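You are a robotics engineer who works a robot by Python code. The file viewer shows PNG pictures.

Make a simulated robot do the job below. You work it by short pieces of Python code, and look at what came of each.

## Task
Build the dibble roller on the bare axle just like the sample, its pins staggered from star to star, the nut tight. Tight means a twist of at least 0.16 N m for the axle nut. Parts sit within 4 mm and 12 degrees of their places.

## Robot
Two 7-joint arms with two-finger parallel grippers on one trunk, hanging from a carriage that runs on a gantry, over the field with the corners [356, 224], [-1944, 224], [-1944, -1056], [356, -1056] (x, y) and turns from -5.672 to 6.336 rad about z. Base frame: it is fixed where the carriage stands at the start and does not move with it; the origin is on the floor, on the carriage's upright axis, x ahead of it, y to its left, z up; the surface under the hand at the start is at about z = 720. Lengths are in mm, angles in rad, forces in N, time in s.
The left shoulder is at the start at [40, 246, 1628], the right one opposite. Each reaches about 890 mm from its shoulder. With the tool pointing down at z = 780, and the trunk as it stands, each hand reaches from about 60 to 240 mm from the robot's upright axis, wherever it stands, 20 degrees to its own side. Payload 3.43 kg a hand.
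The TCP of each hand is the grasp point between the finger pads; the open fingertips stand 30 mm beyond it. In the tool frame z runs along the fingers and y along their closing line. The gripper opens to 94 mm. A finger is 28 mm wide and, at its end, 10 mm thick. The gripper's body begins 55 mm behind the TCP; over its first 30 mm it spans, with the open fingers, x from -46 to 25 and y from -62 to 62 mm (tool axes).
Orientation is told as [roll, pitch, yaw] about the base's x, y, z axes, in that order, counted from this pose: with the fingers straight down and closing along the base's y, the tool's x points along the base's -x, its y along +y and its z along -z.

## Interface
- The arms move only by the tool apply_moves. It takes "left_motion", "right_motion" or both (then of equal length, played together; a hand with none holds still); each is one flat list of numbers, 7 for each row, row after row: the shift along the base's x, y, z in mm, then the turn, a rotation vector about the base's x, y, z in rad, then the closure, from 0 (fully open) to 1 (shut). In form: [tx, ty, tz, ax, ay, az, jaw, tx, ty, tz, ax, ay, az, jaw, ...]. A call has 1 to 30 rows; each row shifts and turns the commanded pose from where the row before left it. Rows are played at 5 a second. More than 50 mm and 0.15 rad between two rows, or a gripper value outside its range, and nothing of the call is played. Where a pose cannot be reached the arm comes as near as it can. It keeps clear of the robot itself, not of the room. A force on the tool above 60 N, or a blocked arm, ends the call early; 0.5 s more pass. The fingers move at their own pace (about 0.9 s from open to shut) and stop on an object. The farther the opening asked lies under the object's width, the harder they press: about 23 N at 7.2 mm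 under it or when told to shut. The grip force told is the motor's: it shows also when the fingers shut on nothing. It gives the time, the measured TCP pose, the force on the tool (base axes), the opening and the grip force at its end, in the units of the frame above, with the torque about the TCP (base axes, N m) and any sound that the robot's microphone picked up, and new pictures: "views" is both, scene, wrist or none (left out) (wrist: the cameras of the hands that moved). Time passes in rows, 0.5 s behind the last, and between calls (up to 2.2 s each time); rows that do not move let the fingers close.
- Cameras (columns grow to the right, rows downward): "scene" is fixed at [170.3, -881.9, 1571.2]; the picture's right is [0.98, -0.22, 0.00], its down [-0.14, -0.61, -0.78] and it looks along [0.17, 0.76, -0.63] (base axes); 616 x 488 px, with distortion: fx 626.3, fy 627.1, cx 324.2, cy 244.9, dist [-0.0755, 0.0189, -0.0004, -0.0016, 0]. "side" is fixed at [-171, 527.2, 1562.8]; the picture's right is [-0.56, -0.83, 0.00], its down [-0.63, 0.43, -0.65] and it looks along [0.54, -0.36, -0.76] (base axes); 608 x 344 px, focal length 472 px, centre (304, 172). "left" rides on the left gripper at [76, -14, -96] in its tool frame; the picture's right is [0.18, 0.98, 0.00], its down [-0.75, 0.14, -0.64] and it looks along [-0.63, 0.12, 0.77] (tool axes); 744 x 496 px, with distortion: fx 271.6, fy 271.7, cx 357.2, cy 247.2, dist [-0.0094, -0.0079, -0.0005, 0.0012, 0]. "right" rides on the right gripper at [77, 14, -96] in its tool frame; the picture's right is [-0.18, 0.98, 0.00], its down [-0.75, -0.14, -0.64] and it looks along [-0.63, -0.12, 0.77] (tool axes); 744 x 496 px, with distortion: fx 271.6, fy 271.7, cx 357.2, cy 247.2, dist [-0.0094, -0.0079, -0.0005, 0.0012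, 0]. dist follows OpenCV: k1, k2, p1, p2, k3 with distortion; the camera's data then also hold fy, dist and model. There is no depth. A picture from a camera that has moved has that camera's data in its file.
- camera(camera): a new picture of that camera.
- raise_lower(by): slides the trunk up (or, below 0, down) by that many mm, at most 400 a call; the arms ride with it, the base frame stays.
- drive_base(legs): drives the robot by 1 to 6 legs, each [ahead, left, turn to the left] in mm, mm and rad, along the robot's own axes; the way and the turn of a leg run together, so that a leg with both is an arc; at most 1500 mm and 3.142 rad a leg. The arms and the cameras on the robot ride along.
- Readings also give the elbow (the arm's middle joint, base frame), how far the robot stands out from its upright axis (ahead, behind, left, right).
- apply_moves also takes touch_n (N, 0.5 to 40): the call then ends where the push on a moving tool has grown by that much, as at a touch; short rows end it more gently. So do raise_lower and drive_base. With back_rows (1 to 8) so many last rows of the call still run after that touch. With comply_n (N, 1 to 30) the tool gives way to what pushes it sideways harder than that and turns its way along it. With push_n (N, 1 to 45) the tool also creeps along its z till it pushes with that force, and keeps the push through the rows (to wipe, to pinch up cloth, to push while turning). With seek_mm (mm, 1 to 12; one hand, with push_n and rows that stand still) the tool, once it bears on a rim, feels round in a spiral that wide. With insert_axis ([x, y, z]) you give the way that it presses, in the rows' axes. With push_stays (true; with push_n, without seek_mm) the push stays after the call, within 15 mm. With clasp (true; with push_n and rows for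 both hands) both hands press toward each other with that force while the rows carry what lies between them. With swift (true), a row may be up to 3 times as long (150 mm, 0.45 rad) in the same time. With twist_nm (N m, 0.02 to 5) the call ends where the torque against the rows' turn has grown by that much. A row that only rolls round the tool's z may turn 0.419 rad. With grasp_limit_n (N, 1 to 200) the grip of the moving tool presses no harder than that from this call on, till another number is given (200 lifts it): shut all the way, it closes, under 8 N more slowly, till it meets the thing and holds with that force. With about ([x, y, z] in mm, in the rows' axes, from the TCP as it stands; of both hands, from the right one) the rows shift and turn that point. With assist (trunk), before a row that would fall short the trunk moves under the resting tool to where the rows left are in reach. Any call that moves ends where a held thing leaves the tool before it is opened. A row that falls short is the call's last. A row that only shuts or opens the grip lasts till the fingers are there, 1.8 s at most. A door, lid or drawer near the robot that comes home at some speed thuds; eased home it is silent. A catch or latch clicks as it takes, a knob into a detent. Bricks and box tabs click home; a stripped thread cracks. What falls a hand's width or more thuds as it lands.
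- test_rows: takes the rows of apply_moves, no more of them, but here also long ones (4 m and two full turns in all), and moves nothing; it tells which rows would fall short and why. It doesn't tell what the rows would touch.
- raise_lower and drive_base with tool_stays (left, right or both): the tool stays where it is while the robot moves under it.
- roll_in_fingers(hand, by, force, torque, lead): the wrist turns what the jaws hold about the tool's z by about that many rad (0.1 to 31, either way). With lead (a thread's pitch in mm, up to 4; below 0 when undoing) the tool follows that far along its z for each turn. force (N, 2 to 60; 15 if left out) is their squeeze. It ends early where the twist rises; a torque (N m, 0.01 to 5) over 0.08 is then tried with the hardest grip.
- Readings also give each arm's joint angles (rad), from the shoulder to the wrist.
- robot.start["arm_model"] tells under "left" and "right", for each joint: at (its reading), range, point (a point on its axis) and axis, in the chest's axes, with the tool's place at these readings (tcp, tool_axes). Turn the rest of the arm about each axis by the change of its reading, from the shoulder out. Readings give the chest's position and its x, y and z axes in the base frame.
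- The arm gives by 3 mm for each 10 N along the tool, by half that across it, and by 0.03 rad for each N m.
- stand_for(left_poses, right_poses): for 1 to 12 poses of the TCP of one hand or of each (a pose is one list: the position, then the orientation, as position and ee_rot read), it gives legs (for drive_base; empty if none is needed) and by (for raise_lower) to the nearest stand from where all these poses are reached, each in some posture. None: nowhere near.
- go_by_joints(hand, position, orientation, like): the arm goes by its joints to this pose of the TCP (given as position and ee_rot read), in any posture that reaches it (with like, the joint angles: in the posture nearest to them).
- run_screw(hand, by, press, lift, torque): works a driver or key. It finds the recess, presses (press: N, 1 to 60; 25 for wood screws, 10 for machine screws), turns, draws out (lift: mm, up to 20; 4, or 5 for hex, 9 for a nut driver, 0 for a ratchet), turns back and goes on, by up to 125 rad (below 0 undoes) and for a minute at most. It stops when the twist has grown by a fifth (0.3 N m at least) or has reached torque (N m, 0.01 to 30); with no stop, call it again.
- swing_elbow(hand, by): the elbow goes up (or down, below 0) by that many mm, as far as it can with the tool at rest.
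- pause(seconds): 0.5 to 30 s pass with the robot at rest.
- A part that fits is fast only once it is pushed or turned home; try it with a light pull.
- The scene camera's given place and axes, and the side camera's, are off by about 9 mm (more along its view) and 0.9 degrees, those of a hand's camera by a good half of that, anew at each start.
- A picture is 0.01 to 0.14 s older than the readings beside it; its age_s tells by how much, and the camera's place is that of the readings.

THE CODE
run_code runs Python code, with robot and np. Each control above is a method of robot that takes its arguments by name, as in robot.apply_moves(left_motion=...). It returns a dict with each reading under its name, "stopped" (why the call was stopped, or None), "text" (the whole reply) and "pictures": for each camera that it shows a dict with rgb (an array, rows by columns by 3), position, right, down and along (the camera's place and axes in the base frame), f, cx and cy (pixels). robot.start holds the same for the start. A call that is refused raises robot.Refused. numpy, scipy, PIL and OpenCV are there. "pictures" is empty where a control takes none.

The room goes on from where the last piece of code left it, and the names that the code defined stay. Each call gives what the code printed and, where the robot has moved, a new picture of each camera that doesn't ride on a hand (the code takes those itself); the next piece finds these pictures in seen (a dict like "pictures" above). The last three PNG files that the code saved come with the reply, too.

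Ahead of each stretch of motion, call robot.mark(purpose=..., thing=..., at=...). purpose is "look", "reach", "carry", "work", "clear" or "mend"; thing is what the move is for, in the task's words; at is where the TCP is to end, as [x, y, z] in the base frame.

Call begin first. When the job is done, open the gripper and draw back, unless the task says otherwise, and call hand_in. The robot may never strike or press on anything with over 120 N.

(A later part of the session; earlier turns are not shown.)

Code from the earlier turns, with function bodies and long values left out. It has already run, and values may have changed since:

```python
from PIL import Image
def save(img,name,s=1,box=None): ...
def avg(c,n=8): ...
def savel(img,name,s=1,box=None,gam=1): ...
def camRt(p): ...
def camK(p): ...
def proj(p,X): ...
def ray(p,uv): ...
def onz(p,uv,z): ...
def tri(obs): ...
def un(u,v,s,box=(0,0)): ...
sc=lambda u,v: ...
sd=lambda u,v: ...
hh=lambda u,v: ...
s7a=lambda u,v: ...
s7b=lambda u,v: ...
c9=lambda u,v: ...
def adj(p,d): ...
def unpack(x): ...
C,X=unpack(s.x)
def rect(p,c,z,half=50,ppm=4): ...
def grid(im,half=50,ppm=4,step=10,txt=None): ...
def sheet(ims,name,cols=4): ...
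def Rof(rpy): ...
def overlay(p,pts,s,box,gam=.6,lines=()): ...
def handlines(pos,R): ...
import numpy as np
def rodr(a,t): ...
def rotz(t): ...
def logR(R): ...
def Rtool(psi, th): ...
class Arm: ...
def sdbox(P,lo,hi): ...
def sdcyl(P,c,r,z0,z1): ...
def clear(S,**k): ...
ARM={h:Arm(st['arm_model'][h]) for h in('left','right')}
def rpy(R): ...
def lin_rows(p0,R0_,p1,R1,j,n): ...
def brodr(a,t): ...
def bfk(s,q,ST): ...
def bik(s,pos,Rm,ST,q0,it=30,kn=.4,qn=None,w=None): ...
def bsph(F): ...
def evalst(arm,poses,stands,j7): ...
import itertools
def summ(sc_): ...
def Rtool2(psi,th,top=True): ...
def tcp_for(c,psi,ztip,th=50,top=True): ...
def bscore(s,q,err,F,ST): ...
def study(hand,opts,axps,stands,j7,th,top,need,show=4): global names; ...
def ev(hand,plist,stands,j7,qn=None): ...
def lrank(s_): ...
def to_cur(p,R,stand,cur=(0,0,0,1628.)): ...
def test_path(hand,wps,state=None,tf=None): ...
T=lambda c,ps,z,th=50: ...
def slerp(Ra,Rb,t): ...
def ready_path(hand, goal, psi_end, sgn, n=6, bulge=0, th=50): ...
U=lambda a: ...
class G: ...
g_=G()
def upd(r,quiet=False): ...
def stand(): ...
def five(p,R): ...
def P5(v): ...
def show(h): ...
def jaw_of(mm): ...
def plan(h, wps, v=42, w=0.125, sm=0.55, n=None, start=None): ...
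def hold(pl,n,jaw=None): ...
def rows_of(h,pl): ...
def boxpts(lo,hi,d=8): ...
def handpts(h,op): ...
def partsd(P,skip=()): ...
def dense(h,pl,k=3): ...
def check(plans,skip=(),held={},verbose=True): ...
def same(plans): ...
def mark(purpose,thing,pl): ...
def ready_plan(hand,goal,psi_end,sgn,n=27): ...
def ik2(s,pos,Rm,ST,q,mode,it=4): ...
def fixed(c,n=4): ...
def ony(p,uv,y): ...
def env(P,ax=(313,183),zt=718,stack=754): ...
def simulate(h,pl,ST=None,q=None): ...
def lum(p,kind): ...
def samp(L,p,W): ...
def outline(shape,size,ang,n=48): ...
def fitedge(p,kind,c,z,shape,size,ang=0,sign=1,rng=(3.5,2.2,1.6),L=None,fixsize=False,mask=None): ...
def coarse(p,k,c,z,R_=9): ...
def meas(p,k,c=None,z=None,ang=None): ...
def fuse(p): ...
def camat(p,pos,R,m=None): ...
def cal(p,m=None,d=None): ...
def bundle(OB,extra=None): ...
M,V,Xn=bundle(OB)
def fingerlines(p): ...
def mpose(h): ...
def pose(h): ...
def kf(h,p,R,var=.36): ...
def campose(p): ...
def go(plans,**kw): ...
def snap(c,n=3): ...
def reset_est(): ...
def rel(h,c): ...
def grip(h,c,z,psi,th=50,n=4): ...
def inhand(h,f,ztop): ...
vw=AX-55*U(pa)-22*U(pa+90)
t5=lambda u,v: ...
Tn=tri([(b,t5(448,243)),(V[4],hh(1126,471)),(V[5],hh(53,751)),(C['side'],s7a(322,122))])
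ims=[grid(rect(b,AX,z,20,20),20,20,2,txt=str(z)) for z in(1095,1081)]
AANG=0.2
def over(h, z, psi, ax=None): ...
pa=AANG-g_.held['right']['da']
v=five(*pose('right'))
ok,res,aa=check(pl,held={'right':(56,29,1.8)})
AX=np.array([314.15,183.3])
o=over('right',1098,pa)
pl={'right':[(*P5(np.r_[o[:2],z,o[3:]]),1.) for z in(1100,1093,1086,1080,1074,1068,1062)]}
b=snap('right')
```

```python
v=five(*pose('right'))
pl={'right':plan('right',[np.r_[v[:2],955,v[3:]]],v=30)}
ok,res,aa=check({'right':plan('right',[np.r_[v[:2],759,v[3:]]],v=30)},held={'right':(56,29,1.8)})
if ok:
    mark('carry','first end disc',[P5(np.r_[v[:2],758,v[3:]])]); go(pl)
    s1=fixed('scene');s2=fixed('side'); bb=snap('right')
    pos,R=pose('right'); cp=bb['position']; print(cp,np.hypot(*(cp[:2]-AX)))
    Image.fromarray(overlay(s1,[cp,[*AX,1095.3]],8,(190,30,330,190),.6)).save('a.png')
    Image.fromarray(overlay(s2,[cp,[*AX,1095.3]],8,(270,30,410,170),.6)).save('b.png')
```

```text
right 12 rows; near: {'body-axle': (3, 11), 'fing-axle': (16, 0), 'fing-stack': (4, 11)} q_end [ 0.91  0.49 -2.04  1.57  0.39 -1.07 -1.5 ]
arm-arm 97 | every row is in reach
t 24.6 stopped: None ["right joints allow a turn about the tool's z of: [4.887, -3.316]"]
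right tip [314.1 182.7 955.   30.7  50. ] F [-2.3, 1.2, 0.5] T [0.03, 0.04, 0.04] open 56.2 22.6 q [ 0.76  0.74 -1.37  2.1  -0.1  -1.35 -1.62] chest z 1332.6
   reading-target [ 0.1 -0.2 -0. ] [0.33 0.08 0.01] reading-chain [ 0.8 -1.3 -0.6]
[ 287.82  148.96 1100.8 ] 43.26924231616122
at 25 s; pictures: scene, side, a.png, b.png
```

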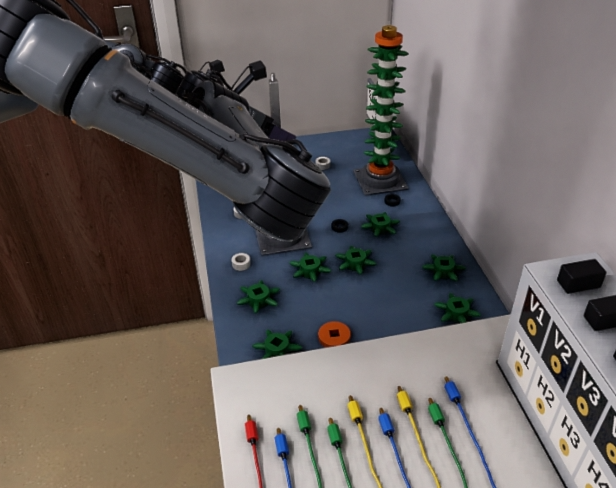

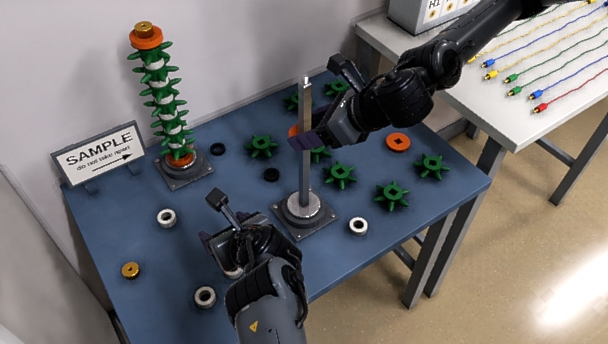

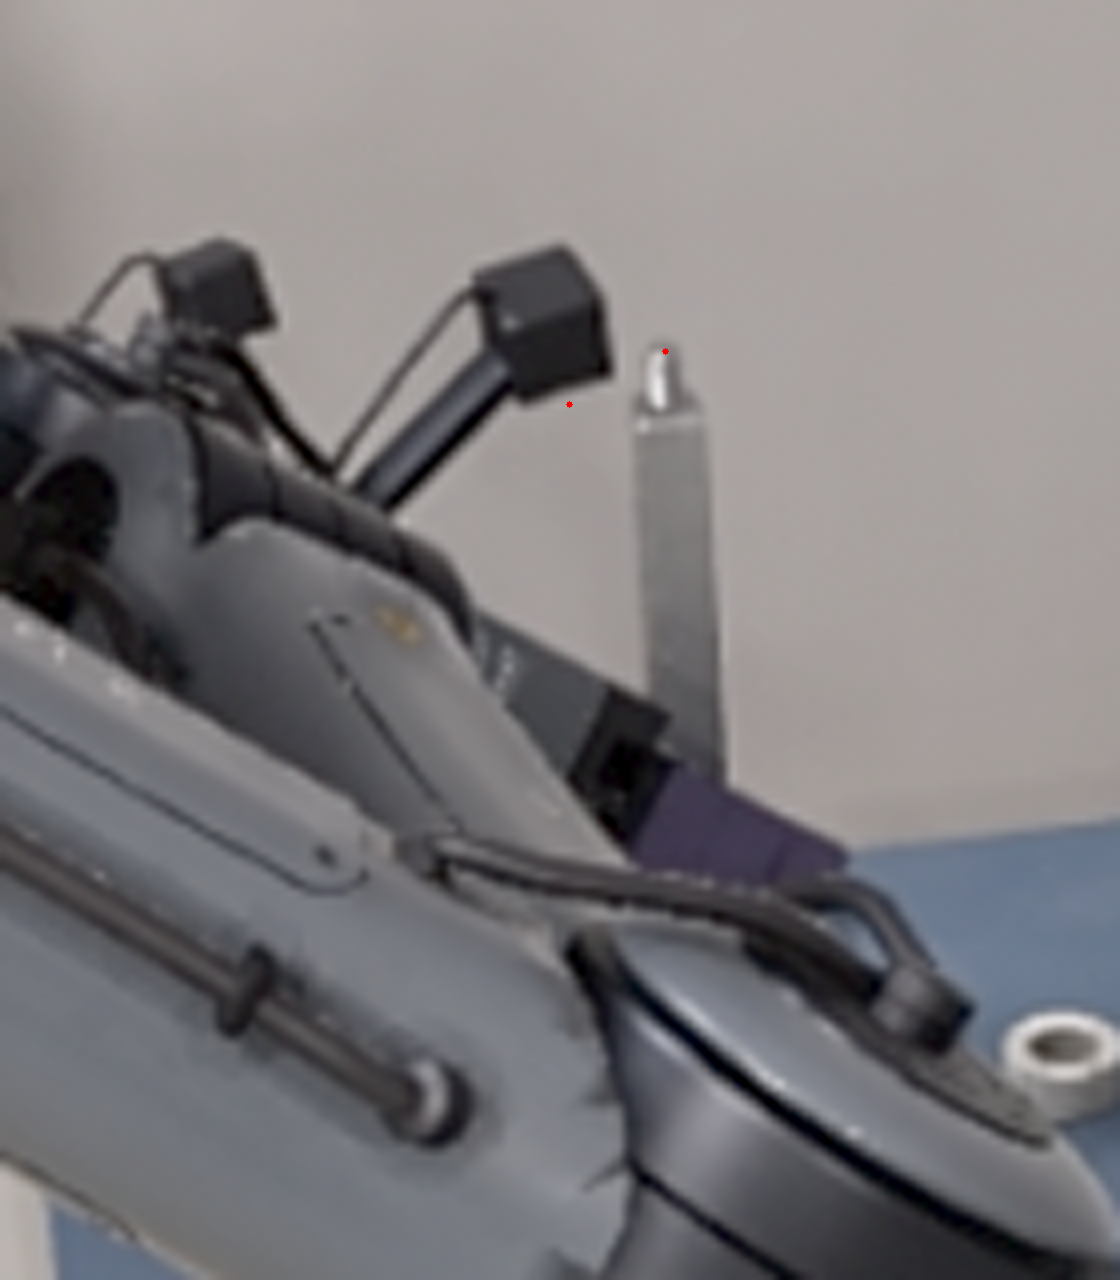

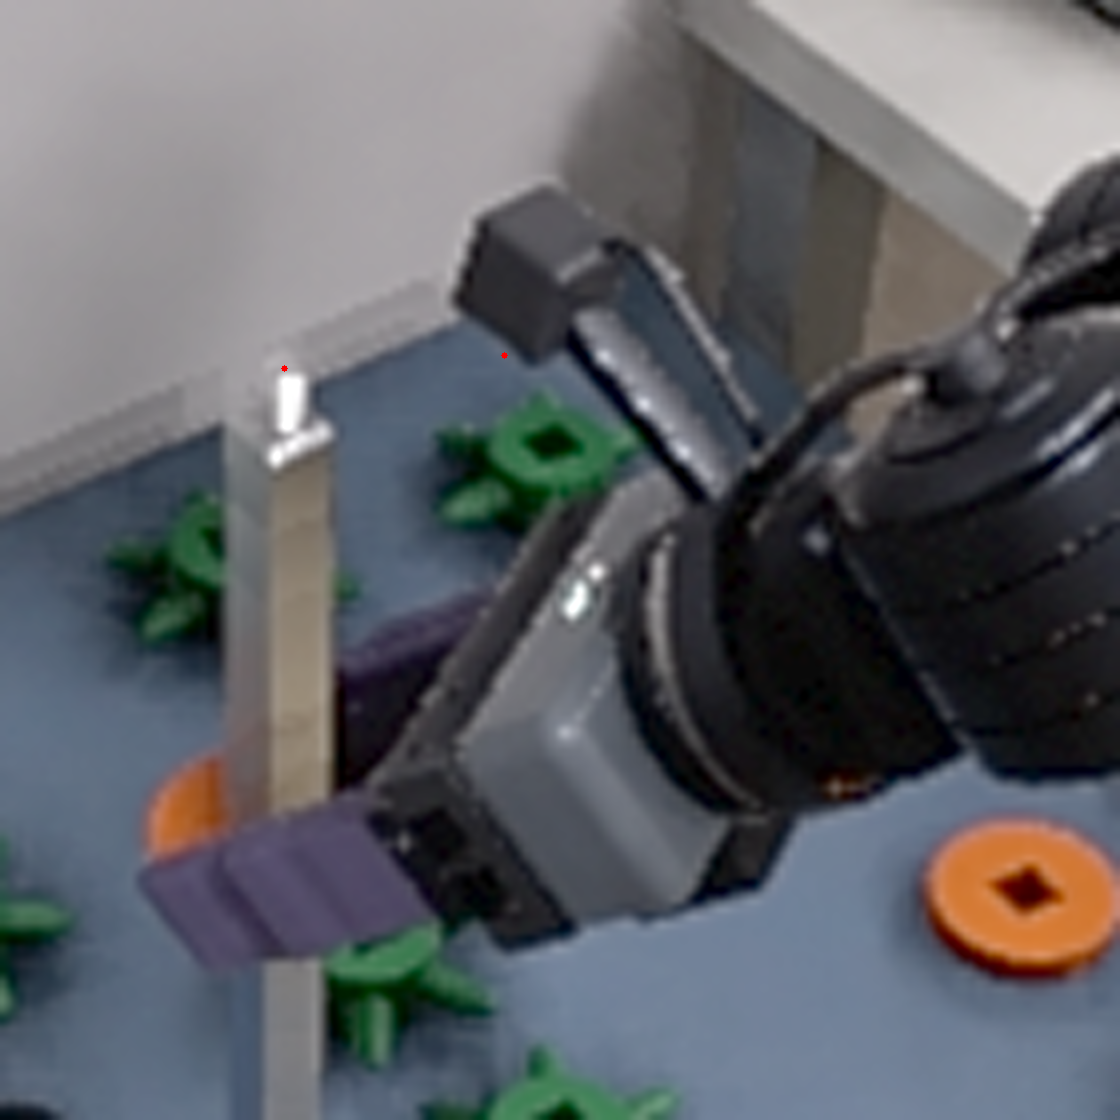

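```python
def handpts(h,op):
    sg=1 if h=='right' else -1; F=[]
    for s in(1,-1):
        a=boxpts((-14,op/2,5),(14,op/2+10,30),5); b=boxpts((-16,op/2,-55),(16,op/2+17,5)); f=np.vstack([a,b]); f[:,1]*=s; F.append(f)
    B=[boxpts((-24,-62,-85),(25,62,-55)),boxpts((-46,-45,-115),(30,45,-58))]
    Rc=np.array([[-.18*sg,.98,0],[-.75,-.14*sg,-.64],[-.63,-.12*sg,.77]])
    B.append(boxpts((-15,-15,-36),(15,15,0))@Rc+[76,14*sg,-96])
    return np.vstack(F),np.vstack(B)
def ik2(s,pos,Rm,ST,q,mode=None,it=4):
    q=np.array(q,float); lo,hi=s.rg[:,0]+.03,s.rg[:,1]-.03
    for k in range(it):
        p,R,P,A=s.fk(q,ST); e=np.r_[(pos-p)/300,logR(Rm@R.T)]; J=np.vstack([np.cross(A,p-P).T/300,A.T])
        g=g_.av*(np.maximum(lo+.2-q,0)-np.maximum(q-hi+.2,0)); free=np.ones(7)
        for _ in range(2):
            Jf=J*free; Ji=Jf.T@np.linalg.inv(Jf@Jf.T+1e-4*np.eye(6)); dq=Ji@e+(k<it-2)*(np.eye(7)-Ji@Jf)@(g*free)
            bad=((q<=lo+1e-6)&(dq<0))|((q>=hi-1e-6)&(dq>0))
            if not bad.any(): break
            free=free*~bad
        q=np.clip(q+dq*min(1,.4/(np.abs(dq).max()+1e-9)),lo,hi)
    p,R,P,A=s.fk(q,ST)
    return q,np.linalg.norm(pos-p)+300*np.linalg.norm(logR(Rm@R.T))
s0=[441.6,-80.1,721.3,12.5,50,0]
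pp=plan('right',[[442,-80,785,14,50,0],[345,45,950,31.2,50,0],[*vw,1099,31.2,50,0]],start=s0)
def dense0(p,R,pl,k=3):
    out=[]
    for p1,R1,j1 in pl:
        for t in np.arange(1,k+1)/k: out.append((p+(p1-p)*t,slerp(R,R1,t),j1))
        p,R=p1,R1
    return out
for g_.av in(0,.1,.5):
    print(g_.av,simulate('right',dense0(*P5(s0),pp),q=np.array([-0.02,0.77,-0.77,1.5,0.41,-0.59,-2.1]))[-1])
g_.av=0
v=five(*pose('right'))
pl={'right':plan('right',[np.r_[v[:2]+[-.4,.2],758.5,v[3:]]],v=30)}
ok,res,aa=check(pl,held={'right':(56,29,1.8)})
if ok:
    mark('carry','first end disc',pl['right']); go(pl); b=snap('right'); savel(b['rgb'],'a.png',3,(120,0,620,330),.7); print(g_.s['right_elbow'])
```

```text
0 (array([ 0.11,  0.2 , -0.35,  2.48, -0.62, -1.73, -2.15]), np.float64(0.0036359812397097303))
0.1 (array([ 0.11,  0.2 , -0.35,  2.48, -0.62, -1.73, -2.15]), np.float64(0.003635825138377779))
0.5 (array([ 0.11,  0.2 , -0.35,  2.48, -0.62, -1.73, -2.15]), np.float64(0.003635209911306817))
right 8 rows; near: {'body-axle': (12, 7), 'fing-axle': (16, 0), 'fing-stack': (4, 7)} q_end [ 0.93  0.49 -2.06  1.57  0.38 -1.07 -1.48]
arm-arm 97 | every row is in reach
t 26.6 stopped: None ["right joints allow a turn about the tool's z of: [4.887, -2.618]"]
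right tip [313.6 183.1 759.1  30.7  49.9] F [-2.7, 0.1, -0.4] T [-0.04, 0.06, 0.05] open 56.2 23.3 q [ 0.89  0.5  -2.    1.57  0.38 -1.07 -1.53] chest z 1332.6
   reading-target [0.8 1.3 2.3] [-0.29  0.28  0.01] reading-chain [1.2 0.2 1.5]
[259.6, -172.2, 1125.8]
at 27 s; pictures: scene, side, a.png
```

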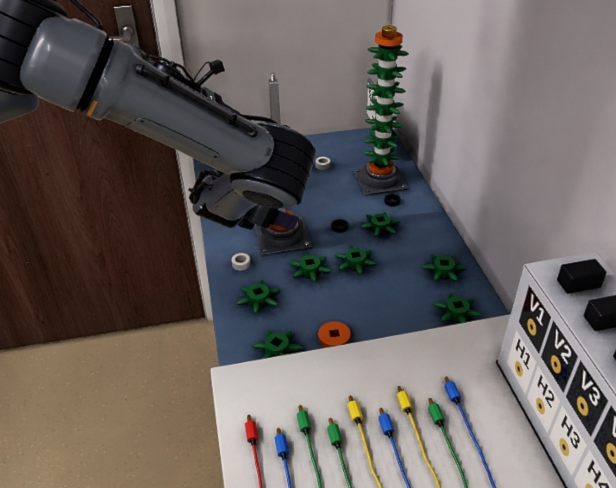

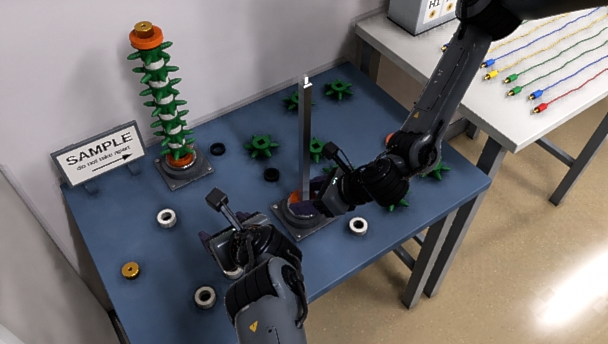

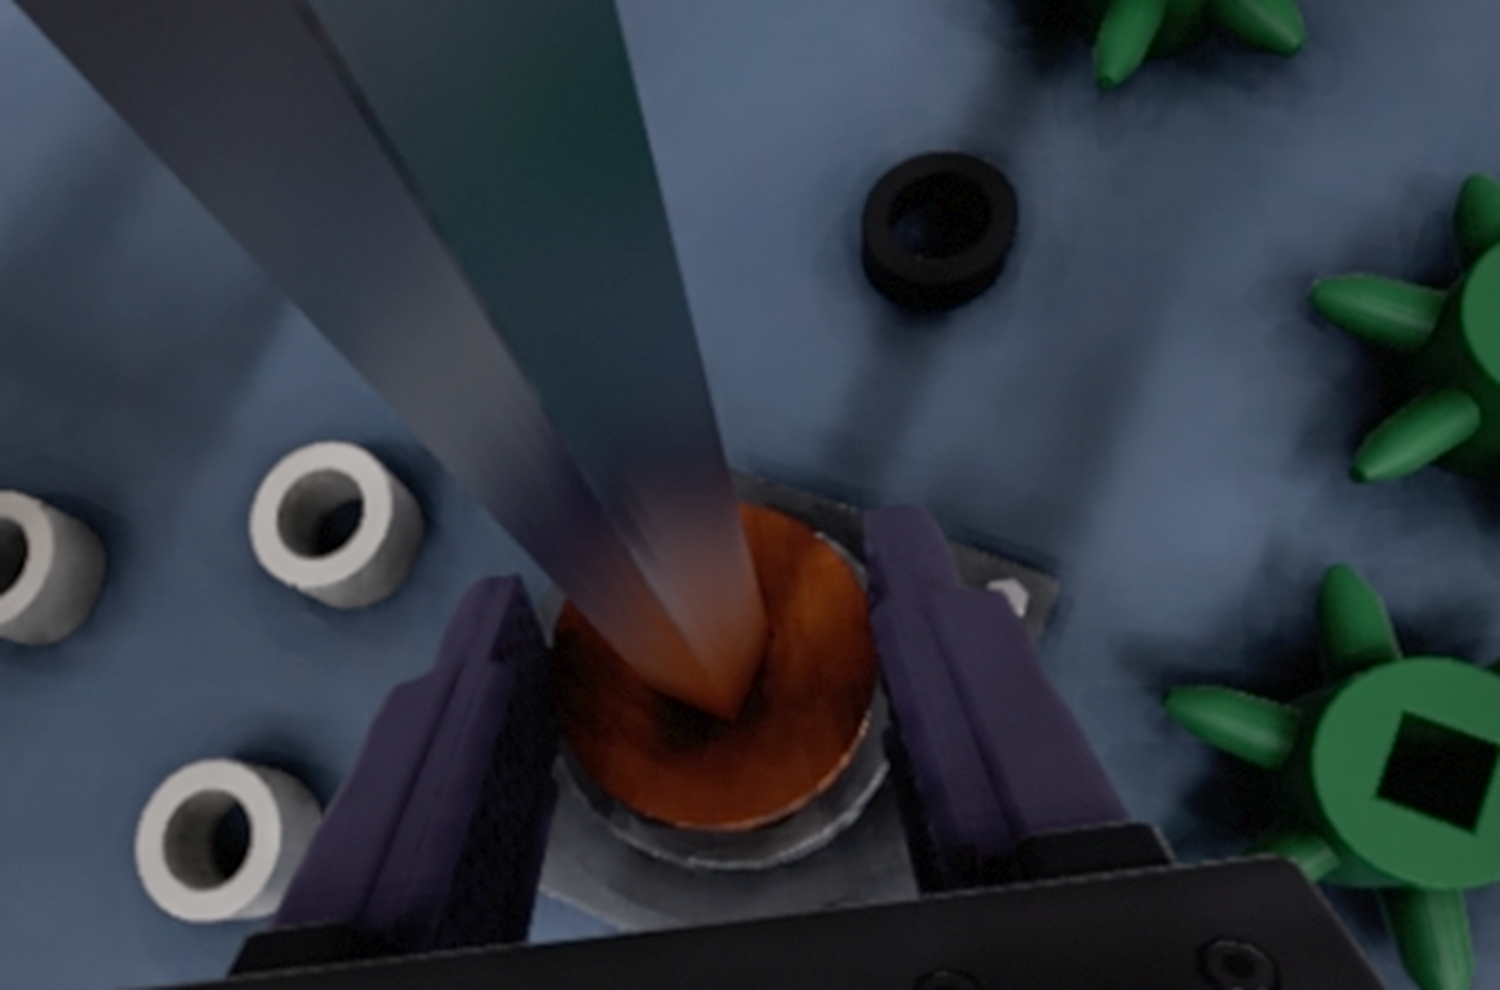

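```python
OPEN=dict(S=62,D=76,W=54,K=54)
ZP=dict(S=731.5,D=722,W=722.5,K=721.3)
def w_retreat(h,v,c,psi,op,zpre=785,th=50):
    pa=v[3]; z=v[2]; c=np.array(c[:2]); side=np.sign((c-AX)@U(pa+90)); fw=(c-AX)@U(pa)
    w=[[*(AX-52*U(pa)),z+32,pa,v[4]]]
    if fw>-60: w.append([*(AX-min(50,60-fw*.1)*U(pa)+side*100*U(pa+90)),max(zpre+15,z+10-.35*max(0,z-zpre)),pa+(psi-pa)*.3,th])
    else: w.append([*(AX-110*U(pa)+side*50*U(pa+90)),max(zpre+15,z+10-.2*max(0,z-zpre)),pa+(psi-pa)*.3,th])
    w.append([*c,zpre,psi,th,op]); return w
def w_carry(h,v,pa,ztop,rad,th=50):
    side=-1 if h=='right' else 1; c=v[:2]
    d=c-AX; az=np.degrees(np.arctan2(d@U(pa+90),d@U(pa))); az=side*np.clip(abs(az),55,105)
    a=AX+(rad+42)*U(pa+az); mid=.4*c+.6*a
    if np.hypot(*(mid-AX))<rad+65: mid=AX+(mid-AX)/np.hypot(*(mid-AX))*(rad+65)
    return [[*c,v[2]+62,v[3]+(pa-v[3])*.1,th],[*mid,920,pa+(v[3]-pa)*.15,th],[*a,ztop-2,pa,th],[*(AX*.6+a*.4),ztop+4,pa,th],[*AX,ztop,pa,th]]
def dry(h,seq,v,q,stack,loose,ST=None,pr=True):
    ST=ST or stand(); loose=list(loose)
    for k,psi,pa,seat in seq:
        kd=k[0]; rad=dict(S=44,D=29,W=18,K=18)[kd]; zp=ZP[kd]; dz=zp-720; out=[]
        segs=[w_retreat(h,v,X[k],psi,OPEN[kd]) if v[2]!=0 and np.hypot(*(v[:2]-AX))<5 else [[*X[k][:2],785,psi,50,OPEN[kd]]],[[*X[k][:2],zp,psi,50]],w_carry(h,np.r_[X[k][:2],zp,psi,50],pa,1101+dz,rad),[[*AX,seat+dz,pa,50]]]
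        for si,w in enumerate(segs):
            pp=plan(h,w,start=np.r_[v[:5],60]); dp=dense0(*P5(v),pp,2); Q=simulate(h,dp,ST,q); m=(1e3,'')
            for (q_,e) in Q:
                c_=clear(ARM[h].spheres(q_,ST),ax=AX,stack=seat); m=min(m,c_)
            q=Q[-1][0]; v=np.array(w[-1][:5],float); jm=min(np.minimum(q_-ARM[h].rg[:,0],ARM[h].rg[:,1]-q_).min() for q_,e in Q)
            out.append('%s%d jm%.2f e%.0f'%(m[1],m[0],jm,max(e for _,e in Q)))
            if si==1: qp=q
        if pr: print(k,out,'pick',qp.round(1),'seat',q.round(1),ARM[h].fk(q,ST)[2][3].round(0))
    return q,v
seat=lambda i:755+12.2+8+43*i
seqR=[('K1',58,40,767),('S3',31,30,seat(0)),('S1',59.5,60,seat(1)),('S2',28,30,seat(2)),('S4',73.5,60,seat(3)),('S5',-17,30,seat(4)),('S6',43.7,60,seat(5)),('S7',22,26,seat(6))]
dry('right',seqR,five(*pose('right')),np.array(g_.s['right_joint angles']),755,g_.loose)
seqL=[('W4',0,-30,seat(0)+26),('W5',0,-30,seat(1)+26),('W3',0,-30,seat(2)+26),('W2',0,-30,seat(3)+26),('W1',-10,-30,seat(4)+26)]
dry('left',seqL,five(*pose('left')),np.array(g_.s['left_joint angles']),755,g_.loose);
```

```text
K1 ['axle56 jm0.24 e0', 'stack46 jm0.34 e0', 'axle25 jm0.14 e0', 'axle48 jm0.03 e0'] pick [ 1.1  0.5 -2.2  1.1  0.3 -0.2 -1.4] seat [ 1.3  0.3 -2.5  1.6  0.2 -1.  -0.9] [ 299.  -93. 1219.]
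S3 ['axle57 jm0.03 e0', 'table75 jm0.05 e0', 'table85 jm0.03 e0', 'axle48 jm0.03 e0'] pick [ 1.1  0.6 -2.5  1.6  0.6 -1.  -1.3] seat [ 1.4  0.1 -2.5  1.7 -0.4 -1.1 -0.2] [ 287.  -33. 1250.]
S1 ['axle57 jm0.03 e0', 'table75 jm0.11 e0', 'axle65 jm0.07 e0', 'axle48 jm0.03 e0'] pick [ 1.1  0.4 -2.4  0.7  0.3  0.  -1.2] seat [ 1.4  0.5 -2.5  1.8  0.4 -0.7 -1.4] [ 321. -159. 1264.]
S2 ['axle56 jm0.03 e0', 'table75 jm0.21 e0', 'axle72 jm0.03 e0', 'axle48 jm0.04 e0'] pick [ 1.1  0.6 -2.4  1.4  0.3 -0.8 -1.1] seat [ 1.6  0.2 -2.4  1.9 -0.7 -1.1 -0. ] [ 306.  -55. 1303.]
S4 ['axle57 jm0.03 e206', 'table137 jm0.03 e231', 'axle108 jm0.03 e989', 'axle48 jm0.04 e0'] pick [ 1.   0.3 -2.5  2.  -1.4 -1.9  0.3] seat [ 1.7  0.6 -2.5  2.   0.2 -0.7 -1.3] [ 328. -183. 1333.]
S5 ['axle57 jm0.03 e56', 'white72 jm0.12 e0', 'white78 jm0.03 e0', 'axle48 jm0.04 e0'] pick [ 0.9  0.8 -2.4  1.9  0.3 -1.6 -0.6] seat [ 1.6  0.3 -2.2  2.1 -1.1 -1.1  0.1] [ 316.  -82. 1339.]
S6 ['axle57 jm0.03 e0', 'white73 jm0.09 e0', 'white76 jm0.03 e0', 'axle49 jm0.13 e0'] pick [ 1.   0.6 -2.4  0.6  0.4  0.  -1. ] seat [ 1.9  0.7 -2.4  2.2 -0.1 -0.7 -1.1] [ 320. -217. 1388.]
S7 ['box39 jm0.03 e0', 'white13 jm0.13 e0', 'white20 jm0.03 e0', 'axle62 jm0.04 e0'] pick [ 1.1  0.8 -2.4  1.   0.3 -0.3 -1. ] seat [ 1.9  0.3 -2.1  2.2 -1.4 -0.8  0.5] [ 298.  -61. 1418.]
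W4 ['wally50 jm0.85 e0', 'wally54 jm0.90 e0', 'wally42 jm0.53 e0', 'axle48 jm0.56 e0'] pick [ 0.6  0.5 -1.5  1.2  0.1 -0.3 -2.1] seat [ 0.8  0.3 -1.6  1.4 -0.2 -0.3 -2.2] [ -94.  448. 1109.]
W5 ['wally43 jm0.77 e0', 'wally52 jm0.97 e0', 'wally43 jm0.58 e0', 'axle48 jm0.60 e0'] pick [ 0.7  0.6 -1.5  1.2  0.1 -0.2 -2. ] seat [ 0.9  0.4 -1.6  1.5 -0.3 -0.3 -2. ] [ -87.  469. 1135.]
W3 ['wally48 jm0.81 e0', 'stack61 jm0.70 e0', 'wally47 jm0.59 e0', 'axle48 jm0.61 e0'] pick [ 0.7  0.3 -1.6  1.1  0.1 -0.4 -2. ] seat [ 1.   0.4 -1.6  1.6 -0.4 -0.4 -2. ] [ -84.  483. 1154.]
W2 ['wally43 jm0.67 e0', 'wally59 jm0.87 e0', 'wally42 jm0.60 e0', 'axle48 jm0.61 e0'] pick [ 0.6  0.5 -1.7  1.4  0.3 -0.5 -2.1] seat [ 1.1  0.4 -1.6  1.7 -0.4 -0.4 -1.9] [ -79.  495. 1176.]
W1 ['wally44 jm0.56 e0', 'table70 jm0.63 e0', 'wally42 jm0.54 e0', 'axle48 jm0.60 e0'] pick [ 0.6  0.2 -1.9  1.4  0.4 -0.7 -2.1] seat [ 1.2  0.5 -1.6  1.8 -0.5 -0.4 -1.7] [ -70.  506. 1207.]
at 27 s; pictures: none, as the robot has not moved
```

```python
def simpath(h,v,w,q,k=2):
    pp=plan(h,w,start=np.r_[v[:5],60]); Q=simulate(h,dense0(*P5(v),pp,k),stand(),q)
    jm=min(np.minimum(q_-ARM[h].rg[:,0],ARM[h].rg[:,1]-q_).min() for q_,e in Q)
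    return Q[-1][0],jm,max(e for _,e in Q),len(pp)
q0=np.array(g_.s['right_joint angles']); v0=five(*pose('right'))
for k,psi,pa in[('K1',58,30),('K1',58,45),('K1',58,60),('S3',31,30)]:
    q1,jm,e,n=simpath('right',v0,w_retreat('right',v0,X[k],psi,60)+[[*X[k][:2],725,psi,50]],q0); print(k,pa,q1)
    v1=np.r_[X[k][:2],725,psi,50]
    for az,zm,fr,dpsi in itertools.product((-40,-90),(800,1000),(.1,.7),(0,1)):
        a=AX+75*U(pa+az); mid=X[k][:2]*fr+a*(1-fr)
        w=[[*X[k][:2],780,psi,50],[*mid,zm,pa+(psi-pa)*dpsi,50],[*a,1100,pa+(psi-pa)*dpsi*.5,50],[*AX,1105,pa,50]]
        q2,jm,e,n=simpath('right',v1,w,q1); q3,jm3,e3,n3=simpath('right',np.r_[AX,1105,pa,50],[[*AX,790,pa,50]],q2)
        print('  ',az,zm,fr,dpsi,'n',n,'jm %.2f %.2f'%(jm,jm3),q2.round(1),q3.round(2))
```

```text
K1 30 [ 1.06  0.48 -2.23  1.1   0.27 -0.24 -1.44]
   -40 800 0.1 0 n 16 jm 0.03 0.03 [ 1.9  0.4 -1.9  2.2 -1.4 -0.7  0.3] [ 1.41  0.14 -2.54  1.67 -0.44 -1.11 -0.19]
   -40 800 0.1 1 n 13 jm 0.03 0.03 [ 1.9  0.4 -1.9  2.2 -1.4 -0.7  0.3] [ 1.41  0.14 -2.54  1.67 -0.44 -1.11 -0.19]
   -40 800 0.7 0 n 16 jm 0.03 0.03 [ 1.9  0.4 -1.9  2.2 -1.4 -0.7  0.3] [ 1.41  0.14 -2.54  1.67 -0.44 -1.11 -0.19]
   -40 800 0.7 1 n 13 jm 0.03 0.03 [ 1.9  0.4 -1.9  2.2 -1.4 -0.7  0.3] [ 1.41  0.14 -2.54  1.67 -0.44 -1.11 -0.19]
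   -40 1000 0.1 0 n 13 jm 0.03 0.03 [ 1.9  0.4 -1.9  2.2 -1.4 -0.7  0.3] [ 1.41  0.14 -2.54  1.67 -0.44 -1.11 -0.19]
   -40 1000 0.1 1 n 13 jm 0.03 0.03 [ 1.9  0.4 -1.9  2.2 -1.4 -0.7  0.3] [ 1.41  0.14 -2.54  1.67 -0.44 -1.11 -0.19]
   -40 1000 0.7 0 n 13 jm 0.03 0.03 [ 1.9  0.4 -1.9  2.2 -1.4 -0.7  0.3] [ 1.41  0.14 -2.54  1.67 -0.44 -1.11 -0.19]
   -40 1000 0.7 1 n 13 jm 0.03 0.03 [ 1.9  0.4 -1.9  2.2 -1.4 -0.7  0.3] [ 1.41  0.14 -2.54  1.67 -0.44 -1.11 -0.19]
   -90 800 0.1 0 n 16 jm 0.03 0.03 [ 1.9  0.4 -1.9  2.2 -1.4 -0.7  0.3] [ 1.41  0.14 -2.54  1.67 -0.44 -1.11 -0.19]
   -90 800 0.1 1 n 15 jm 0.03 0.03 [ 1.9  0.4 -1.9  2.2 -1.4 -0.7  0.3] [ 1.41  0.14 -2.54  1.67 -0.44 -1.11 -0.19]
   -90 800 0.7 0 n 16 jm 0.03 0.03 [ 1.9  0.4 -1.9  2.2 -1.4 -0.7  0.3] [ 1.41  0.14 -2.54  1.67 -0.44 -1.11 -0.19]
   -90 800 0.7 1 n 13 jm 0.03 0.03 [ 1.9  0.4 -1.9  2.2 -1.4 -0.7  0.3] [ 1.41  0.14 -2.54  1.67 -0.44 -1.11 -0.19]
   -90 1000 0.1 0 n 13 jm 0.03 0.03 [ 1.9  0.4 -1.9  2.2 -1.4 -0.7  0.3] [ 1.41  0.14 -2.54  1.67 -0.44 -1.11 -0.19]
   -90 1000 0.1 1 n 13 jm 0.07 0.03 [ 2.   0.4 -2.   2.2 -1.4 -0.7  0.3] [ 1.41  0.14 -2.54  1.67 -0.44 -1.11 -0.19]
   -90 1000 0.7 0 n 13 jm 0.03 0.03 [ 1.9  0.4 -1.9  2.2 -1.4 -0.7  0.3] [ 1.41  0.14 -2.54  1.67 -0.44 -1.11 -0.19]
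   -90 1000 0.7 1 n 13 jm 0.06 0.03 [ 1.9  0.4 -2.   2.2 -1.4 -0.7  0.3] [ 1.41  0.14 -2.54  1.67 -0.44 -1.11 -0.19]
K1 45 [ 1.06  0.48 -2.23  1.1   0.27 -0.24 -1.44]
   -40 800 0.1 0 n 14 jm 0.21 0.18 [ 1.7  0.7 -1.7  2.3 -1.2 -0.8 -0.4] [ 1.23  0.49 -2.38  1.7   0.32 -0.92 -1.32]
   -40 800 0.1 1 n 13 jm 0.20 0.04 [ 1.9  0.7 -1.9  2.3 -1.1 -0.8 -0.3] [ 1.33  0.4  -2.52  1.7   0.28 -0.95 -1.13]
   -40 800 0.7 0 n 14 jm 0.21 0.16 [ 1.7  0.7 -1.8  2.3 -1.2 -0.8 -0.4] [ 1.25  0.47 -2.41  1.7   0.31 -0.93 -1.29]
   -40 800 0.7 1 n 13 jm 0.20 0.03 [ 1.9  0.7 -1.9  2.3 -1.  -0.8 -0.3] [ 1.33  0.39 -2.53  1.7   0.28 -0.95 -1.12]
   -40 1000 0.1 0 n 13 jm 0.21 0.11 [ 1.8  0.7 -1.8  2.3 -1.1 -0.8 -0.4] [ 1.28  0.44 -2.46  1.7   0.3  -0.94 -1.22]
   -40 1000 0.1 1 n 13 jm 0.20 0.03 [ 1.9  0.7 -2.   2.3 -1.  -0.8 -0.3] [ 1.34  0.39 -2.54  1.7   0.28 -0.95 -1.11]
   -40 1000 0.7 0 n 13 jm 0.21 0.09 [ 1.8  0.7 -1.8  2.3 -1.1 -0.8 -0.4] [ 1.3   0.43 -2.48  1.7   0.3  -0.94 -1.2 ]
   -40 1000 0.7 1 n 13 jm 0.20 0.03 [ 1.9  0.7 -2.   2.3 -1.  -0.8 -0.3] [ 1.34  0.39 -2.54  1.7   0.28 -0.95 -1.11]
   -90 800 0.1 0 n 14 jm 0.20 0.10 [ 1.8  0.7 -1.8  2.3 -1.1 -0.8 -0.4] [ 1.29  0.44 -2.46  1.7   0.3  -0.94 -1.22]
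   -90 800 0.1 1 n 14 jm 0.19 0.03 [ 1.9  0.7 -2.   2.3 -1.  -0.8 -0.3] [ 1.34  0.39 -2.54  1.7   0.28 -0.95 -1.11]
   -90 800 0.7 0 n 14 jm 0.20 0.10 [ 1.8  0.7 -1.8  2.3 -1.1 -0.8 -0.4] [ 1.29  0.44 -2.46  1.7   0.3  -0.94 -1.22]
   -90 800 0.7 1 n 13 jm 0.20 0.03 [ 1.9  0.7 -2.   2.3 -1.  -0.8 -0.3] [ 1.34  0.39 -2.54  1.7   0.28 -0.95 -1.11]
   -90 1000 0.1 0 n 13 jm 0.20 0.06 [ 1.8  0.7 -1.9  2.3 -1.1 -0.8 -0.3] [ 1.32  0.41 -2.51  1.7   0.29 -0.95 -1.15]
   -90 1000 0.1 1 n 13 jm 0.19 0.03 [ 1.9  0.7 -2.   2.3 -1.  -0.8 -0.3] [ 1.34  0.39 -2.54  1.7   0.28 -0.95 -1.11]
   -90 1000 0.7 0 n 13 jm 0.20 0.06 [ 1.8  0.7 -1.9  2.3 -1.1 -0.8 -0.3] [ 1.31  0.41 -2.5   1.7   0.29 -0.95 -1.16]
   -90 1000 0.7 1 n 13 jm 0.20 0.03 [ 1.9  0.7 -2.   2.3 -1.  -0.8 -0.3] [ 1.34  0.39 -2.54  1.7   0.28 -0.95 -1.11]
K1 60 [ 1.06  0.48 -2.23  1.1   0.27 -0.24 -1.44]
   -40 800 0.1 0 n 13 jm 0.20 0.21 [ 1.9  0.9 -2.   2.3 -0.7 -0.6 -0.9] [ 1.18  0.62 -2.3   1.69  0.35 -0.61 -1.62]
   -40 800 0.1 1 n 13 jm 0.20 0.21 [ 1.9  0.9 -2.   2.3 -0.7 -0.6 -0.9] [ 1.17  0.62 -2.28  1.69  0.34 -0.61 -1.63]
   -40 800 0.7 0 n 13 jm 0.20 0.21 [ 1.9  0.9 -2.   2.3 -0.6 -0.6 -0.9] [ 1.19  0.61 -2.31  1.69  0.35 -0.62 -1.61]
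   -40 800 0.7 1 n 13 jm 0.20 0.21 [ 1.9  0.9 -2.   2.3 -0.7 -0.6 -0.9] [ 1.18  0.62 -2.3   1.69  0.35 -0.61 -1.62]
   -40 1000 0.1 0 n 13 jm 0.20 0.21 [ 1.9  0.9 -2.   2.3 -0.7 -0.6 -0.9] [ 1.19  0.61 -2.31  1.69  0.35 -0.61 -1.61]
   -40 1000 0.1 1 n 13 jm 0.20 0.21 [ 1.9  0.9 -2.   2.3 -0.7 -0.6 -0.9] [ 1.18  0.62 -2.29  1.69  0.35 -0.61 -1.62]
   -40 1000 0.7 0 n 13 jm 0.20 0.21 [ 1.9  0.9 -2.   2.3 -0.6 -0.6 -0.9] [ 1.19  0.61 -2.32  1.69  0.36 -0.62 -1.6 ]
   -40 1000 0.7 1 n 13 jm 0.20 0.21 [ 1.9  0.9 -2.   2.3 -0.7 -0.6 -0.9] [ 1.19  0.61 -2.31  1.69  0.35 -0.62 -1.61]
   -90 800 0.1 0 n 14 jm 0.20 0.21 [ 1.9  0.9 -2.1  2.3 -0.6 -0.6 -0.9] [ 1.21  0.59 -2.35  1.69  0.37 -0.62 -1.58]
   -90 800 0.1 1 n 14 jm 0.20 0.21 [ 1.9  0.9 -2.   2.3 -0.6 -0.6 -0.9] [ 1.2   0.6  -2.33  1.69  0.36 -0.62 -1.59]
   -90 800 0.7 0 n 13 jm 0.20 0.21 [ 1.9  0.9 -2.1  2.3 -0.6 -0.6 -0.9] [ 1.21  0.59 -2.34  1.69  0.36 -0.62 -1.58]
   -90 800 0.7 1 n 13 jm 0.20 0.21 [ 1.9  0.9 -2.   2.3 -0.6 -0.6 -0.9] [ 1.2   0.6  -2.33  1.69  0.36 -0.62 -1.59]
   -90 1000 0.1 0 n 13 jm 0.20 0.21 [ 1.9  0.9 -2.   2.3 -0.6 -0.6 -0.9] [ 1.21  0.6  -2.34  1.69  0.36 -0.62 -1.59]
   -90 1000 0.1 1 n 13 jm 0.20 0.21 [ 1.9  0.9 -2.   2.3 -0.6 -0.6 -0.9] [ 1.2   0.6  -2.33  1.69  0.36 -0.62 -1.59]
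   -90 1000 0.7 0 n 13 jm 0.20 0.21 [ 1.9  0.9 -2.   2.3 -0.6 -0.6 -0.9] [ 1.21  0.6  -2.34  1.69  0.36 -0.62 -1.59]
   -90 1000 0.7 1 n 13 jm 0.20 0.21 [ 1.9  0.9 -2.   2.3 -0.6 -0.6 -0.9] [ 1.2   0.6  -2.33  1.69  0.36 -0.62 -1.6 ]
S3 30 [ 0.95  0.68 -2.29  1.58  0.6  -0.89 -1.49]
   -40 800 0.1 0 n 15 jm 0.03 0.03 [ 1.9  0.4 -1.9  2.2 -1.4 -0.7  0.3] [ 1.41  0.14 -2.54  1.67 -0.44 -1.11 -0.19]
   -40 800 0.1 1 n 15 jm 0.03 0.03 [ 1.9  0.4 -1.9  2.2 -1.4 -0.7  0.3] [ 1.41  0.14 -2.54  1.67 -0.44 -1.11 -0.19]
   -40 800 0.7 0 n 13 jm 0.03 0.03 [ 1.9  0.4 -1.9  2.2 -1.4 -0.7  0.3] [ 1.41  0.14 -2.54  1.67 -0.44 -1.11 -0.19]
   -40 800 0.7 1 n 13 jm 0.03 0.03 [ 1.9  0.4 -1.9  2.2 -1.4 -0.7  0.3] [ 1.41  0.14 -2.54  1.67 -0.44 -1.11 -0.19]
   -40 1000 0.1 0 n 13 jm 0.03 0.03 [ 1.9  0.4 -1.9  2.2 -1.4 -0.7  0.3] [ 1.41  0.14 -2.54  1.67 -0.44 -1.11 -0.19]
   -40 1000 0.1 1 n 13 jm 0.03 0.03 [ 1.9  0.4 -1.9  2.2 -1.4 -0.7  0.3] [ 1.41  0.14 -2.54  1.67 -0.44 -1.11 -0.19]
   -40 1000 0.7 0 n 13 jm 0.03 0.03 [ 1.9  0.4 -1.9  2.2 -1.4 -0.7  0.3] [ 1.41  0.14 -2.54  1.67 -0.44 -1.11 -0.19]
   -40 1000 0.7 1 n 13 jm 0.03 0.03 [ 1.9  0.4 -1.9  2.2 -1.4 -0.7  0.3] [ 1.41  0.14 -2.54  1.67 -0.44 -1.11 -0.19]
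   -90 800 0.1 0 n 13 jm 0.03 0.03 [ 1.9  0.4 -1.9  2.2 -1.4 -0.7  0.3] [ 1.41  0.14 -2.54  1.67 -0.44 -1.11 -0.19]
   -90 800 0.1 1 n 13 jm 0.03 0.03 [ 1.9  0.4 -1.9  2.2 -1.4 -0.7  0.3] [ 1.41  0.14 -2.54  1.67 -0.44 -1.11 -0.19]
   -90 800 0.7 0 n 13 jm 0.03 0.03 [ 1.9  0.4 -1.9  2.2 -1.4 -0.7  0.3] [ 1.41  0.14 -2.54  1.67 -0.44 -1.11 -0.19]
   -90 800 0.7 1 n 13 jm 0.03 0.03 [ 1.9  0.4 -1.9  2.2 -1.4 -0.7  0.3] [ 1.41  0.14 -2.54  1.67 -0.44 -1.11 -0.19]
   -90 1000 0.1 0 n 13 jm 0.03 0.03 [ 1.9  0.4 -1.9  2.2 -1.4 -0.7  0.3] [ 1.41  0.14 -2.54  1.67 -0.44 -1.11 -0.19]
   -90 1000 0.1 1 n 13 jm 0.03 0.03 [ 1.9  0.4 -1.9  2.2 -1.4 -0.7  0.3] [ 1.41  0.14 -2.54  1.67 -0.44 -1.11 -0.19]
   -90 1000 0.7 0 n 13 jm 0.03 0.03 [ 1.9  0.4 -1.9  2.2 -1.4 -0.7  0.3] [ 1.41  0.14 -2.54  1.67 -0.44 -1.11 -0.19]
   -90 1000 0.7 1 n 13 jm 0.03 0.03 [ 1.9  0.4 -1.9  2.2 -1.4 -0.7  0.3] [ 1.41  0.14 -2.54  1.67 -0.44 -1.11 -0.19]
at 27 s; pictures: none, as the robot has not moved
```

```python
def swivel_family(h,p,R,q,ST=None,step=.06,n=70):
    ST=ST or stand(); s=ARM[h]; out=[]
    for sg in(-1,1):
        qq=q.copy(); prev=None; L=[]
        for i in range(n):
            pp,RR,P,A=s.fk(qq,ST); J=np.vstack([np.cross(A,pp-P).T/300,A.T]); nv=np.linalg.svd(J)[2][-1]
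            nv*=np.sign(nv@prev) if prev is not None else sg*np.sign(nv[2]); prev=nv
            q2,e=ik2(s,p,R,ST,qq+step*nv)
            if e>.5 or np.minimum(q2-s.rg[:,0],s.rg[:,1]-q2).min()<.035: break
            qq=q2; L.append(qq)
        out=out+[q]+L if sg>0 else L[::-1]
    return out
for k,psi,pa,st_,nk,npsi in[('K1',58,45,767,'S3',31),('S3',31,30,790,'S1',60),('S1',60,60,830,'S2',28)]:
    q1=simpath('right',v0,w_retreat('right',v0,X[k],psi,60),q0)[0]; v1=np.r_[X[k][:2],785,psi,50]; print(k,'arrive',q1)
    for qq in swivel_family('right',*P5(v1),q1)[::6]:
        qa,ja,ea,_=simpath('right',v1,[[*X[k][:2],725,psi,50]],qq); va=np.r_[X[k][:2],725,psi,50]
        ca=clear(ARM['right'].spheres(qa,stand()))
        q2,jm,e,n=simpath('right',va,w_carry('right',va,pa,1110,44),qa); q3,jm3,e3,n3=simpath('right',np.r_[AX,1110,pa,50],[[*AX,st_,pa,50]],q2)
        v3=np.r_[AX,st_,pa,50]; q4,jm4,e4,_=simpath('right',v3,w_retreat('right',v3,X[nk],npsi,60),q3)
        print('  ',qq.round(1),'elb',ARM['right'].fk(qq,stand())[2][3].round(0),'%s%d jm %.2f %.2f %.2f %.2f'%(ca[1],ca[0],ja,jm,jm3,jm4),'top',q2.round(1),'next',q4.round(1))
```

```text
K1 arrive [ 1.21  0.59 -2.22  1.35  0.2  -0.33 -1.46]
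   [ 1.3  0.5 -2.5  1.3  0.3 -0.4 -1.2] elb [ 313. -141. 1238.] stack58 jm 0.05 0.06 0.03 0.03 top [ 2.1  0.6 -2.1  2.3 -0.9 -0.7 -0.3] next [ 1.1  0.7 -2.4  1.8  0.6 -1.  -1.5]
   [ 1.2  0.6 -2.3  1.3  0.2 -0.3 -1.4] elb [ 307. -175. 1214.] stack58 jm 0.30 0.20 0.04 0.03 top [ 1.9  0.7 -1.9  2.3 -1.1 -0.8 -0.3] next [ 1.1  0.7 -2.4  1.8  0.6 -1.  -1.5]
   [ 1.1  0.6 -2.   1.3  0.1 -0.3 -1.6] elb [ 294. -202. 1188.] stack58 jm 0.55 0.21 0.22 0.03 top [ 1.6  0.7 -1.6  2.3 -1.2 -0.8 -0.4] next [ 1.1  0.7 -2.4  1.8  0.6 -1.  -1.5]
   [ 0.9  0.7 -1.7  1.4  0.  -0.3 -1.8] elb [ 277. -222. 1161.] stack58 jm 0.80 0.08 0.11 0.22 top [ 1.4  0.7 -1.4  2.3 -1.4 -0.9 -0.4] next [ 1.   0.8 -2.2  1.8  0.6 -0.9 -1.6]
   [ 0.8  0.7 -1.5  1.4 -0.  -0.3 -1.9] elb [ 256. -236. 1134.] stack58 jm 0.97 0.03 0.07 0.31 top [ 1.4  0.7 -1.3  2.3 -1.4 -0.9 -0.4] next [ 1.   0.8 -2.1  1.8  0.6 -0.9 -1.7]
   [ 0.6  0.7 -1.2  1.3 -0.1 -0.3 -2.1] elb [ 232. -243. 1107.] stack58 jm 0.85 0.03 0.07 0.31 top [ 1.4  0.7 -1.3  2.3 -1.4 -0.9 -0.4] next [ 1.   0.8 -2.1  1.8  0.6 -0.9 -1.7]
   [ 0.5  0.6 -1.   1.3 -0.2 -0.3 -2.3] elb [ 204. -243. 1080.] stack58 jm 0.66 0.03 0.07 0.31 top [ 1.4  0.7 -1.3  2.3 -1.4 -0.9 -0.4] next [ 1.   0.8 -2.1  1.8  0.6 -0.9 -1.7]
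   [ 0.4  0.5 -0.7  1.3 -0.3 -0.4 -2.5] elb [ 173. -235. 1055.] stack58 jm 0.46 0.03 0.07 0.31 top [ 1.4  0.7 -1.3  2.3 -1.4 -0.9 -0.4] next [ 1.   0.8 -2.1  1.8  0.6 -0.9 -1.7]
   [ 0.3  0.4 -0.5  1.3 -0.4 -0.4 -2.7] elb [ 140. -217. 1032.] stack58 jm 0.25 0.03 0.15 0.58 top [ 0.1 -0.3 -0.   2.3 -0.8 -1.6 -2.7] next [ 0.2  0.8 -1.1  1.8  0.5 -0.8 -2.3]
   [ 0.2  0.2 -0.2  1.3 -0.5 -0.5 -2.9] elb [ 107. -190. 1014.] stack58 jm 0.04 0.03 0.15 0.58 top [ 0.1 -0.3 -0.   2.3 -0.8 -1.6 -2.7] next [ 0.2  0.8 -1.1  1.8  0.5 -0.8 -2.3]
S3 arrive [ 1.06  0.79 -2.29  1.8   0.58 -0.95 -1.57]
   [ 1.2  0.7 -2.5  1.8  0.6 -1.  -1.4] elb [ 304. -220. 1216.] table68 jm 0.06 0.03 0.03 0.03 top [ 1.9  0.4 -1.9  2.3 -1.4 -0.7  0.3] next [ 1.3  0.5 -2.5  1.   0.3 -0.1 -1.2]
   [ 1.1  0.8 -2.3  1.8  0.6 -1.  -1.6] elb [ 285. -257. 1191.] table68 jm 0.28 0.03 0.03 0.03 top [ 1.9  0.4 -1.9  2.3 -1.4 -0.7  0.3] next [ 1.3  0.5 -2.5  1.   0.3 -0.1 -1.2]
   [ 0.9  0.9 -2.   1.8  0.6 -0.9 -1.7] elb [ 262. -286. 1167.] table68 jm 0.51 0.03 0.03 0.03 top [ 1.9  0.4 -1.9  2.3 -1.4 -0.7  0.3] next [ 1.3  0.5 -2.5  1.   0.3 -0.1 -1.2]
   [ 0.7  0.9 -1.8  1.8  0.6 -0.9 -1.9] elb [ 235. -308. 1144.] table68 jm 0.75 0.03 0.03 0.03 top [ 0.2 -0.3 -0.1  2.3 -1.4 -1.8 -1.9] next [ 1.3  0.5 -2.5  1.   0.3 -0.1 -1.2]
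   [ 0.5  0.9 -1.5  1.8  0.5 -0.8 -2. ] elb [ 206. -325. 1122.] table68 jm 0.75 0.06 0.03 0.03 top [ 0.2 -0.3 -0.1  2.3 -1.4 -1.8 -1.9] next [ 1.3  0.5 -2.5  1.   0.3 -0.1 -1.2]
   [ 0.3  0.9 -1.3  1.8  0.5 -0.8 -2.2] elb [ 173. -336. 1100.] table68 jm 0.75 0.08 0.23 0.03 top [ 0.3  0.1 -0.3  2.3 -0.8 -1.8 -2. ] next [ 1.3  0.5 -2.5  1.   0.3 -0.1 -1.2]
   [ 0.1  0.8 -1.   1.8  0.5 -0.7 -2.3] elb [ 134. -342. 1077.] table68 jm 0.70 0.07 0.21 0.03 top [ 0.3  0.3 -0.5  2.3 -0.3 -1.7 -2.2] next [ 1.3  0.5 -2.5  1.   0.3 -0.1 -1.2]
   [-0.1  0.7 -0.8  1.8  0.4 -0.7 -2.5] elb [  89. -338. 1054.] table68 jm 0.53 0.07 0.21 0.26 top [ 0.4  0.4 -0.7  2.3 -0.  -1.7 -2.3] next [ 1.2  0.6 -2.2  1.   0.2 -0.  -1.4]
   [-0.2  0.5 -0.5  1.8  0.3 -0.7 -2.6] elb [  37. -323. 1032.] table68 jm 0.36 0.08 0.21 0.59 top [ 0.5  0.5 -0.9  2.3  0.3 -1.7 -2.4] next [ 1.   0.6 -1.9  1.   0.  -0.  -1.7]
   [-0.3  0.3 -0.3  1.8  0.2 -0.6 -2.8] elb [ -15. -293. 1015.] table68 jm 0.17 0.03 0.22 0.63 top [ 0.6  0.5 -1.   2.3  0.4 -1.7 -2.5] next [ 1.   0.6 -1.7  1.  -0.1 -0.  -1.8]
S1 arrive [ 1.19  0.56 -2.22  1.04  0.19 -0.03 -1.42]
   [ 1.3  0.5 -2.5  1.   0.3 -0.1 -1.2] elb [ 309. -143. 1223.] table68 jm 0.06 0.03 0.03 0.03 top [ 2.2  0.7 -2.4  2.3 -0.4 -0.6 -0.8] next [ 1.2  0.7 -2.4  1.6  0.2 -0.8 -1.2]
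   [ 1.2  0.6 -2.3  1.   0.2 -0.  -1.4] elb [ 304. -168. 1207.] table68 jm 0.31 0.20 0.18 0.10 top [ 2.   0.9 -2.1  2.3 -0.6 -0.6 -0.9] next [ 1.2  0.8 -2.3  1.6  0.3 -0.8 -1.2]
   [ 1.1  0.6 -2.   1.   0.1 -0.  -1.6] elb [ 296. -188. 1189.] table68 jm 0.56 0.20 0.21 0.38 top [ 1.7  0.9 -1.8  2.3 -0.8 -0.6 -0.9] next [ 1.   0.8 -2.1  1.6  0.3 -0.8 -1.4]
   [ 1.   0.6 -1.7  1.  -0.  -0.  -1.8] elb [ 284. -202. 1168.] table68 jm 0.69 0.21 0.22 0.54 top [ 1.5  0.9 -1.5  2.3 -0.9 -0.6 -1. ] next [ 0.9  0.9 -1.8  1.6  0.3 -0.8 -1.6]
   [ 0.9  0.6 -1.5  1.  -0.1 -0.  -1.9] elb [ 270. -211. 1147.] table68 jm 0.69 0.22 0.22 0.54 top [ 1.3  0.9 -1.3  2.3 -1.  -0.7 -1. ] next [ 0.7  0.9 -1.5  1.6  0.2 -0.7 -1.7]
   [ 0.7  0.6 -1.2  1.  -0.2 -0.  -2.1] elb [ 254. -215. 1125.] table68 jm 0.68 0.22 0.23 0.54 top [ 1.1  0.9 -1.   2.3 -1.2 -0.7 -1.1] next [ 0.5  0.8 -1.3  1.6  0.2 -0.7 -1.9]
   [ 0.6  0.6 -1.   1.  -0.4 -0.1 -2.3] elb [ 236. -213. 1103.] table68 jm 0.61 0.16 0.21 0.54 top [ 0.9  0.8 -0.8  2.3 -1.3 -0.7 -1.1] next [ 0.3  0.8 -1.   1.6  0.2 -0.7 -2.1]
   [ 0.5  0.5 -0.7  1.  -0.5 -0.2 -2.5] elb [ 216. -204. 1083.] table68 jm 0.40 0.03 0.08 0.54 top [ 0.8  0.7 -0.6  2.3 -1.4 -0.8 -1.1] next [ 0.1  0.7 -0.7  1.6  0.2 -0.7 -2.3]
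   [ 0.5  0.4 -0.5  1.  -0.5 -0.2 -2.7] elb [ 196. -190. 1065.] table68 jm 0.18 0.03 0.08 0.54 top [ 0.8  0.7 -0.6  2.3 -1.4 -0.8 -1.1] next [ 0.1  0.7 -0.7  1.6  0.2 -0.7 -2.3]
   [ 0.4  0.3 -0.2  1.  -0.6 -0.3 -2.9] elb [ 177. -169. 1050.] table68 jm 0.03 0.03 0.08 0.54 top [ 0.8  0.7 -0.6  2.3 -1.4 -0.8 -1.1] next [ 0.1  0.7 -0.7  1.6  0.2 -0.7 -2.3]
at 27 s; pictures: none, as the robot has not moved
```

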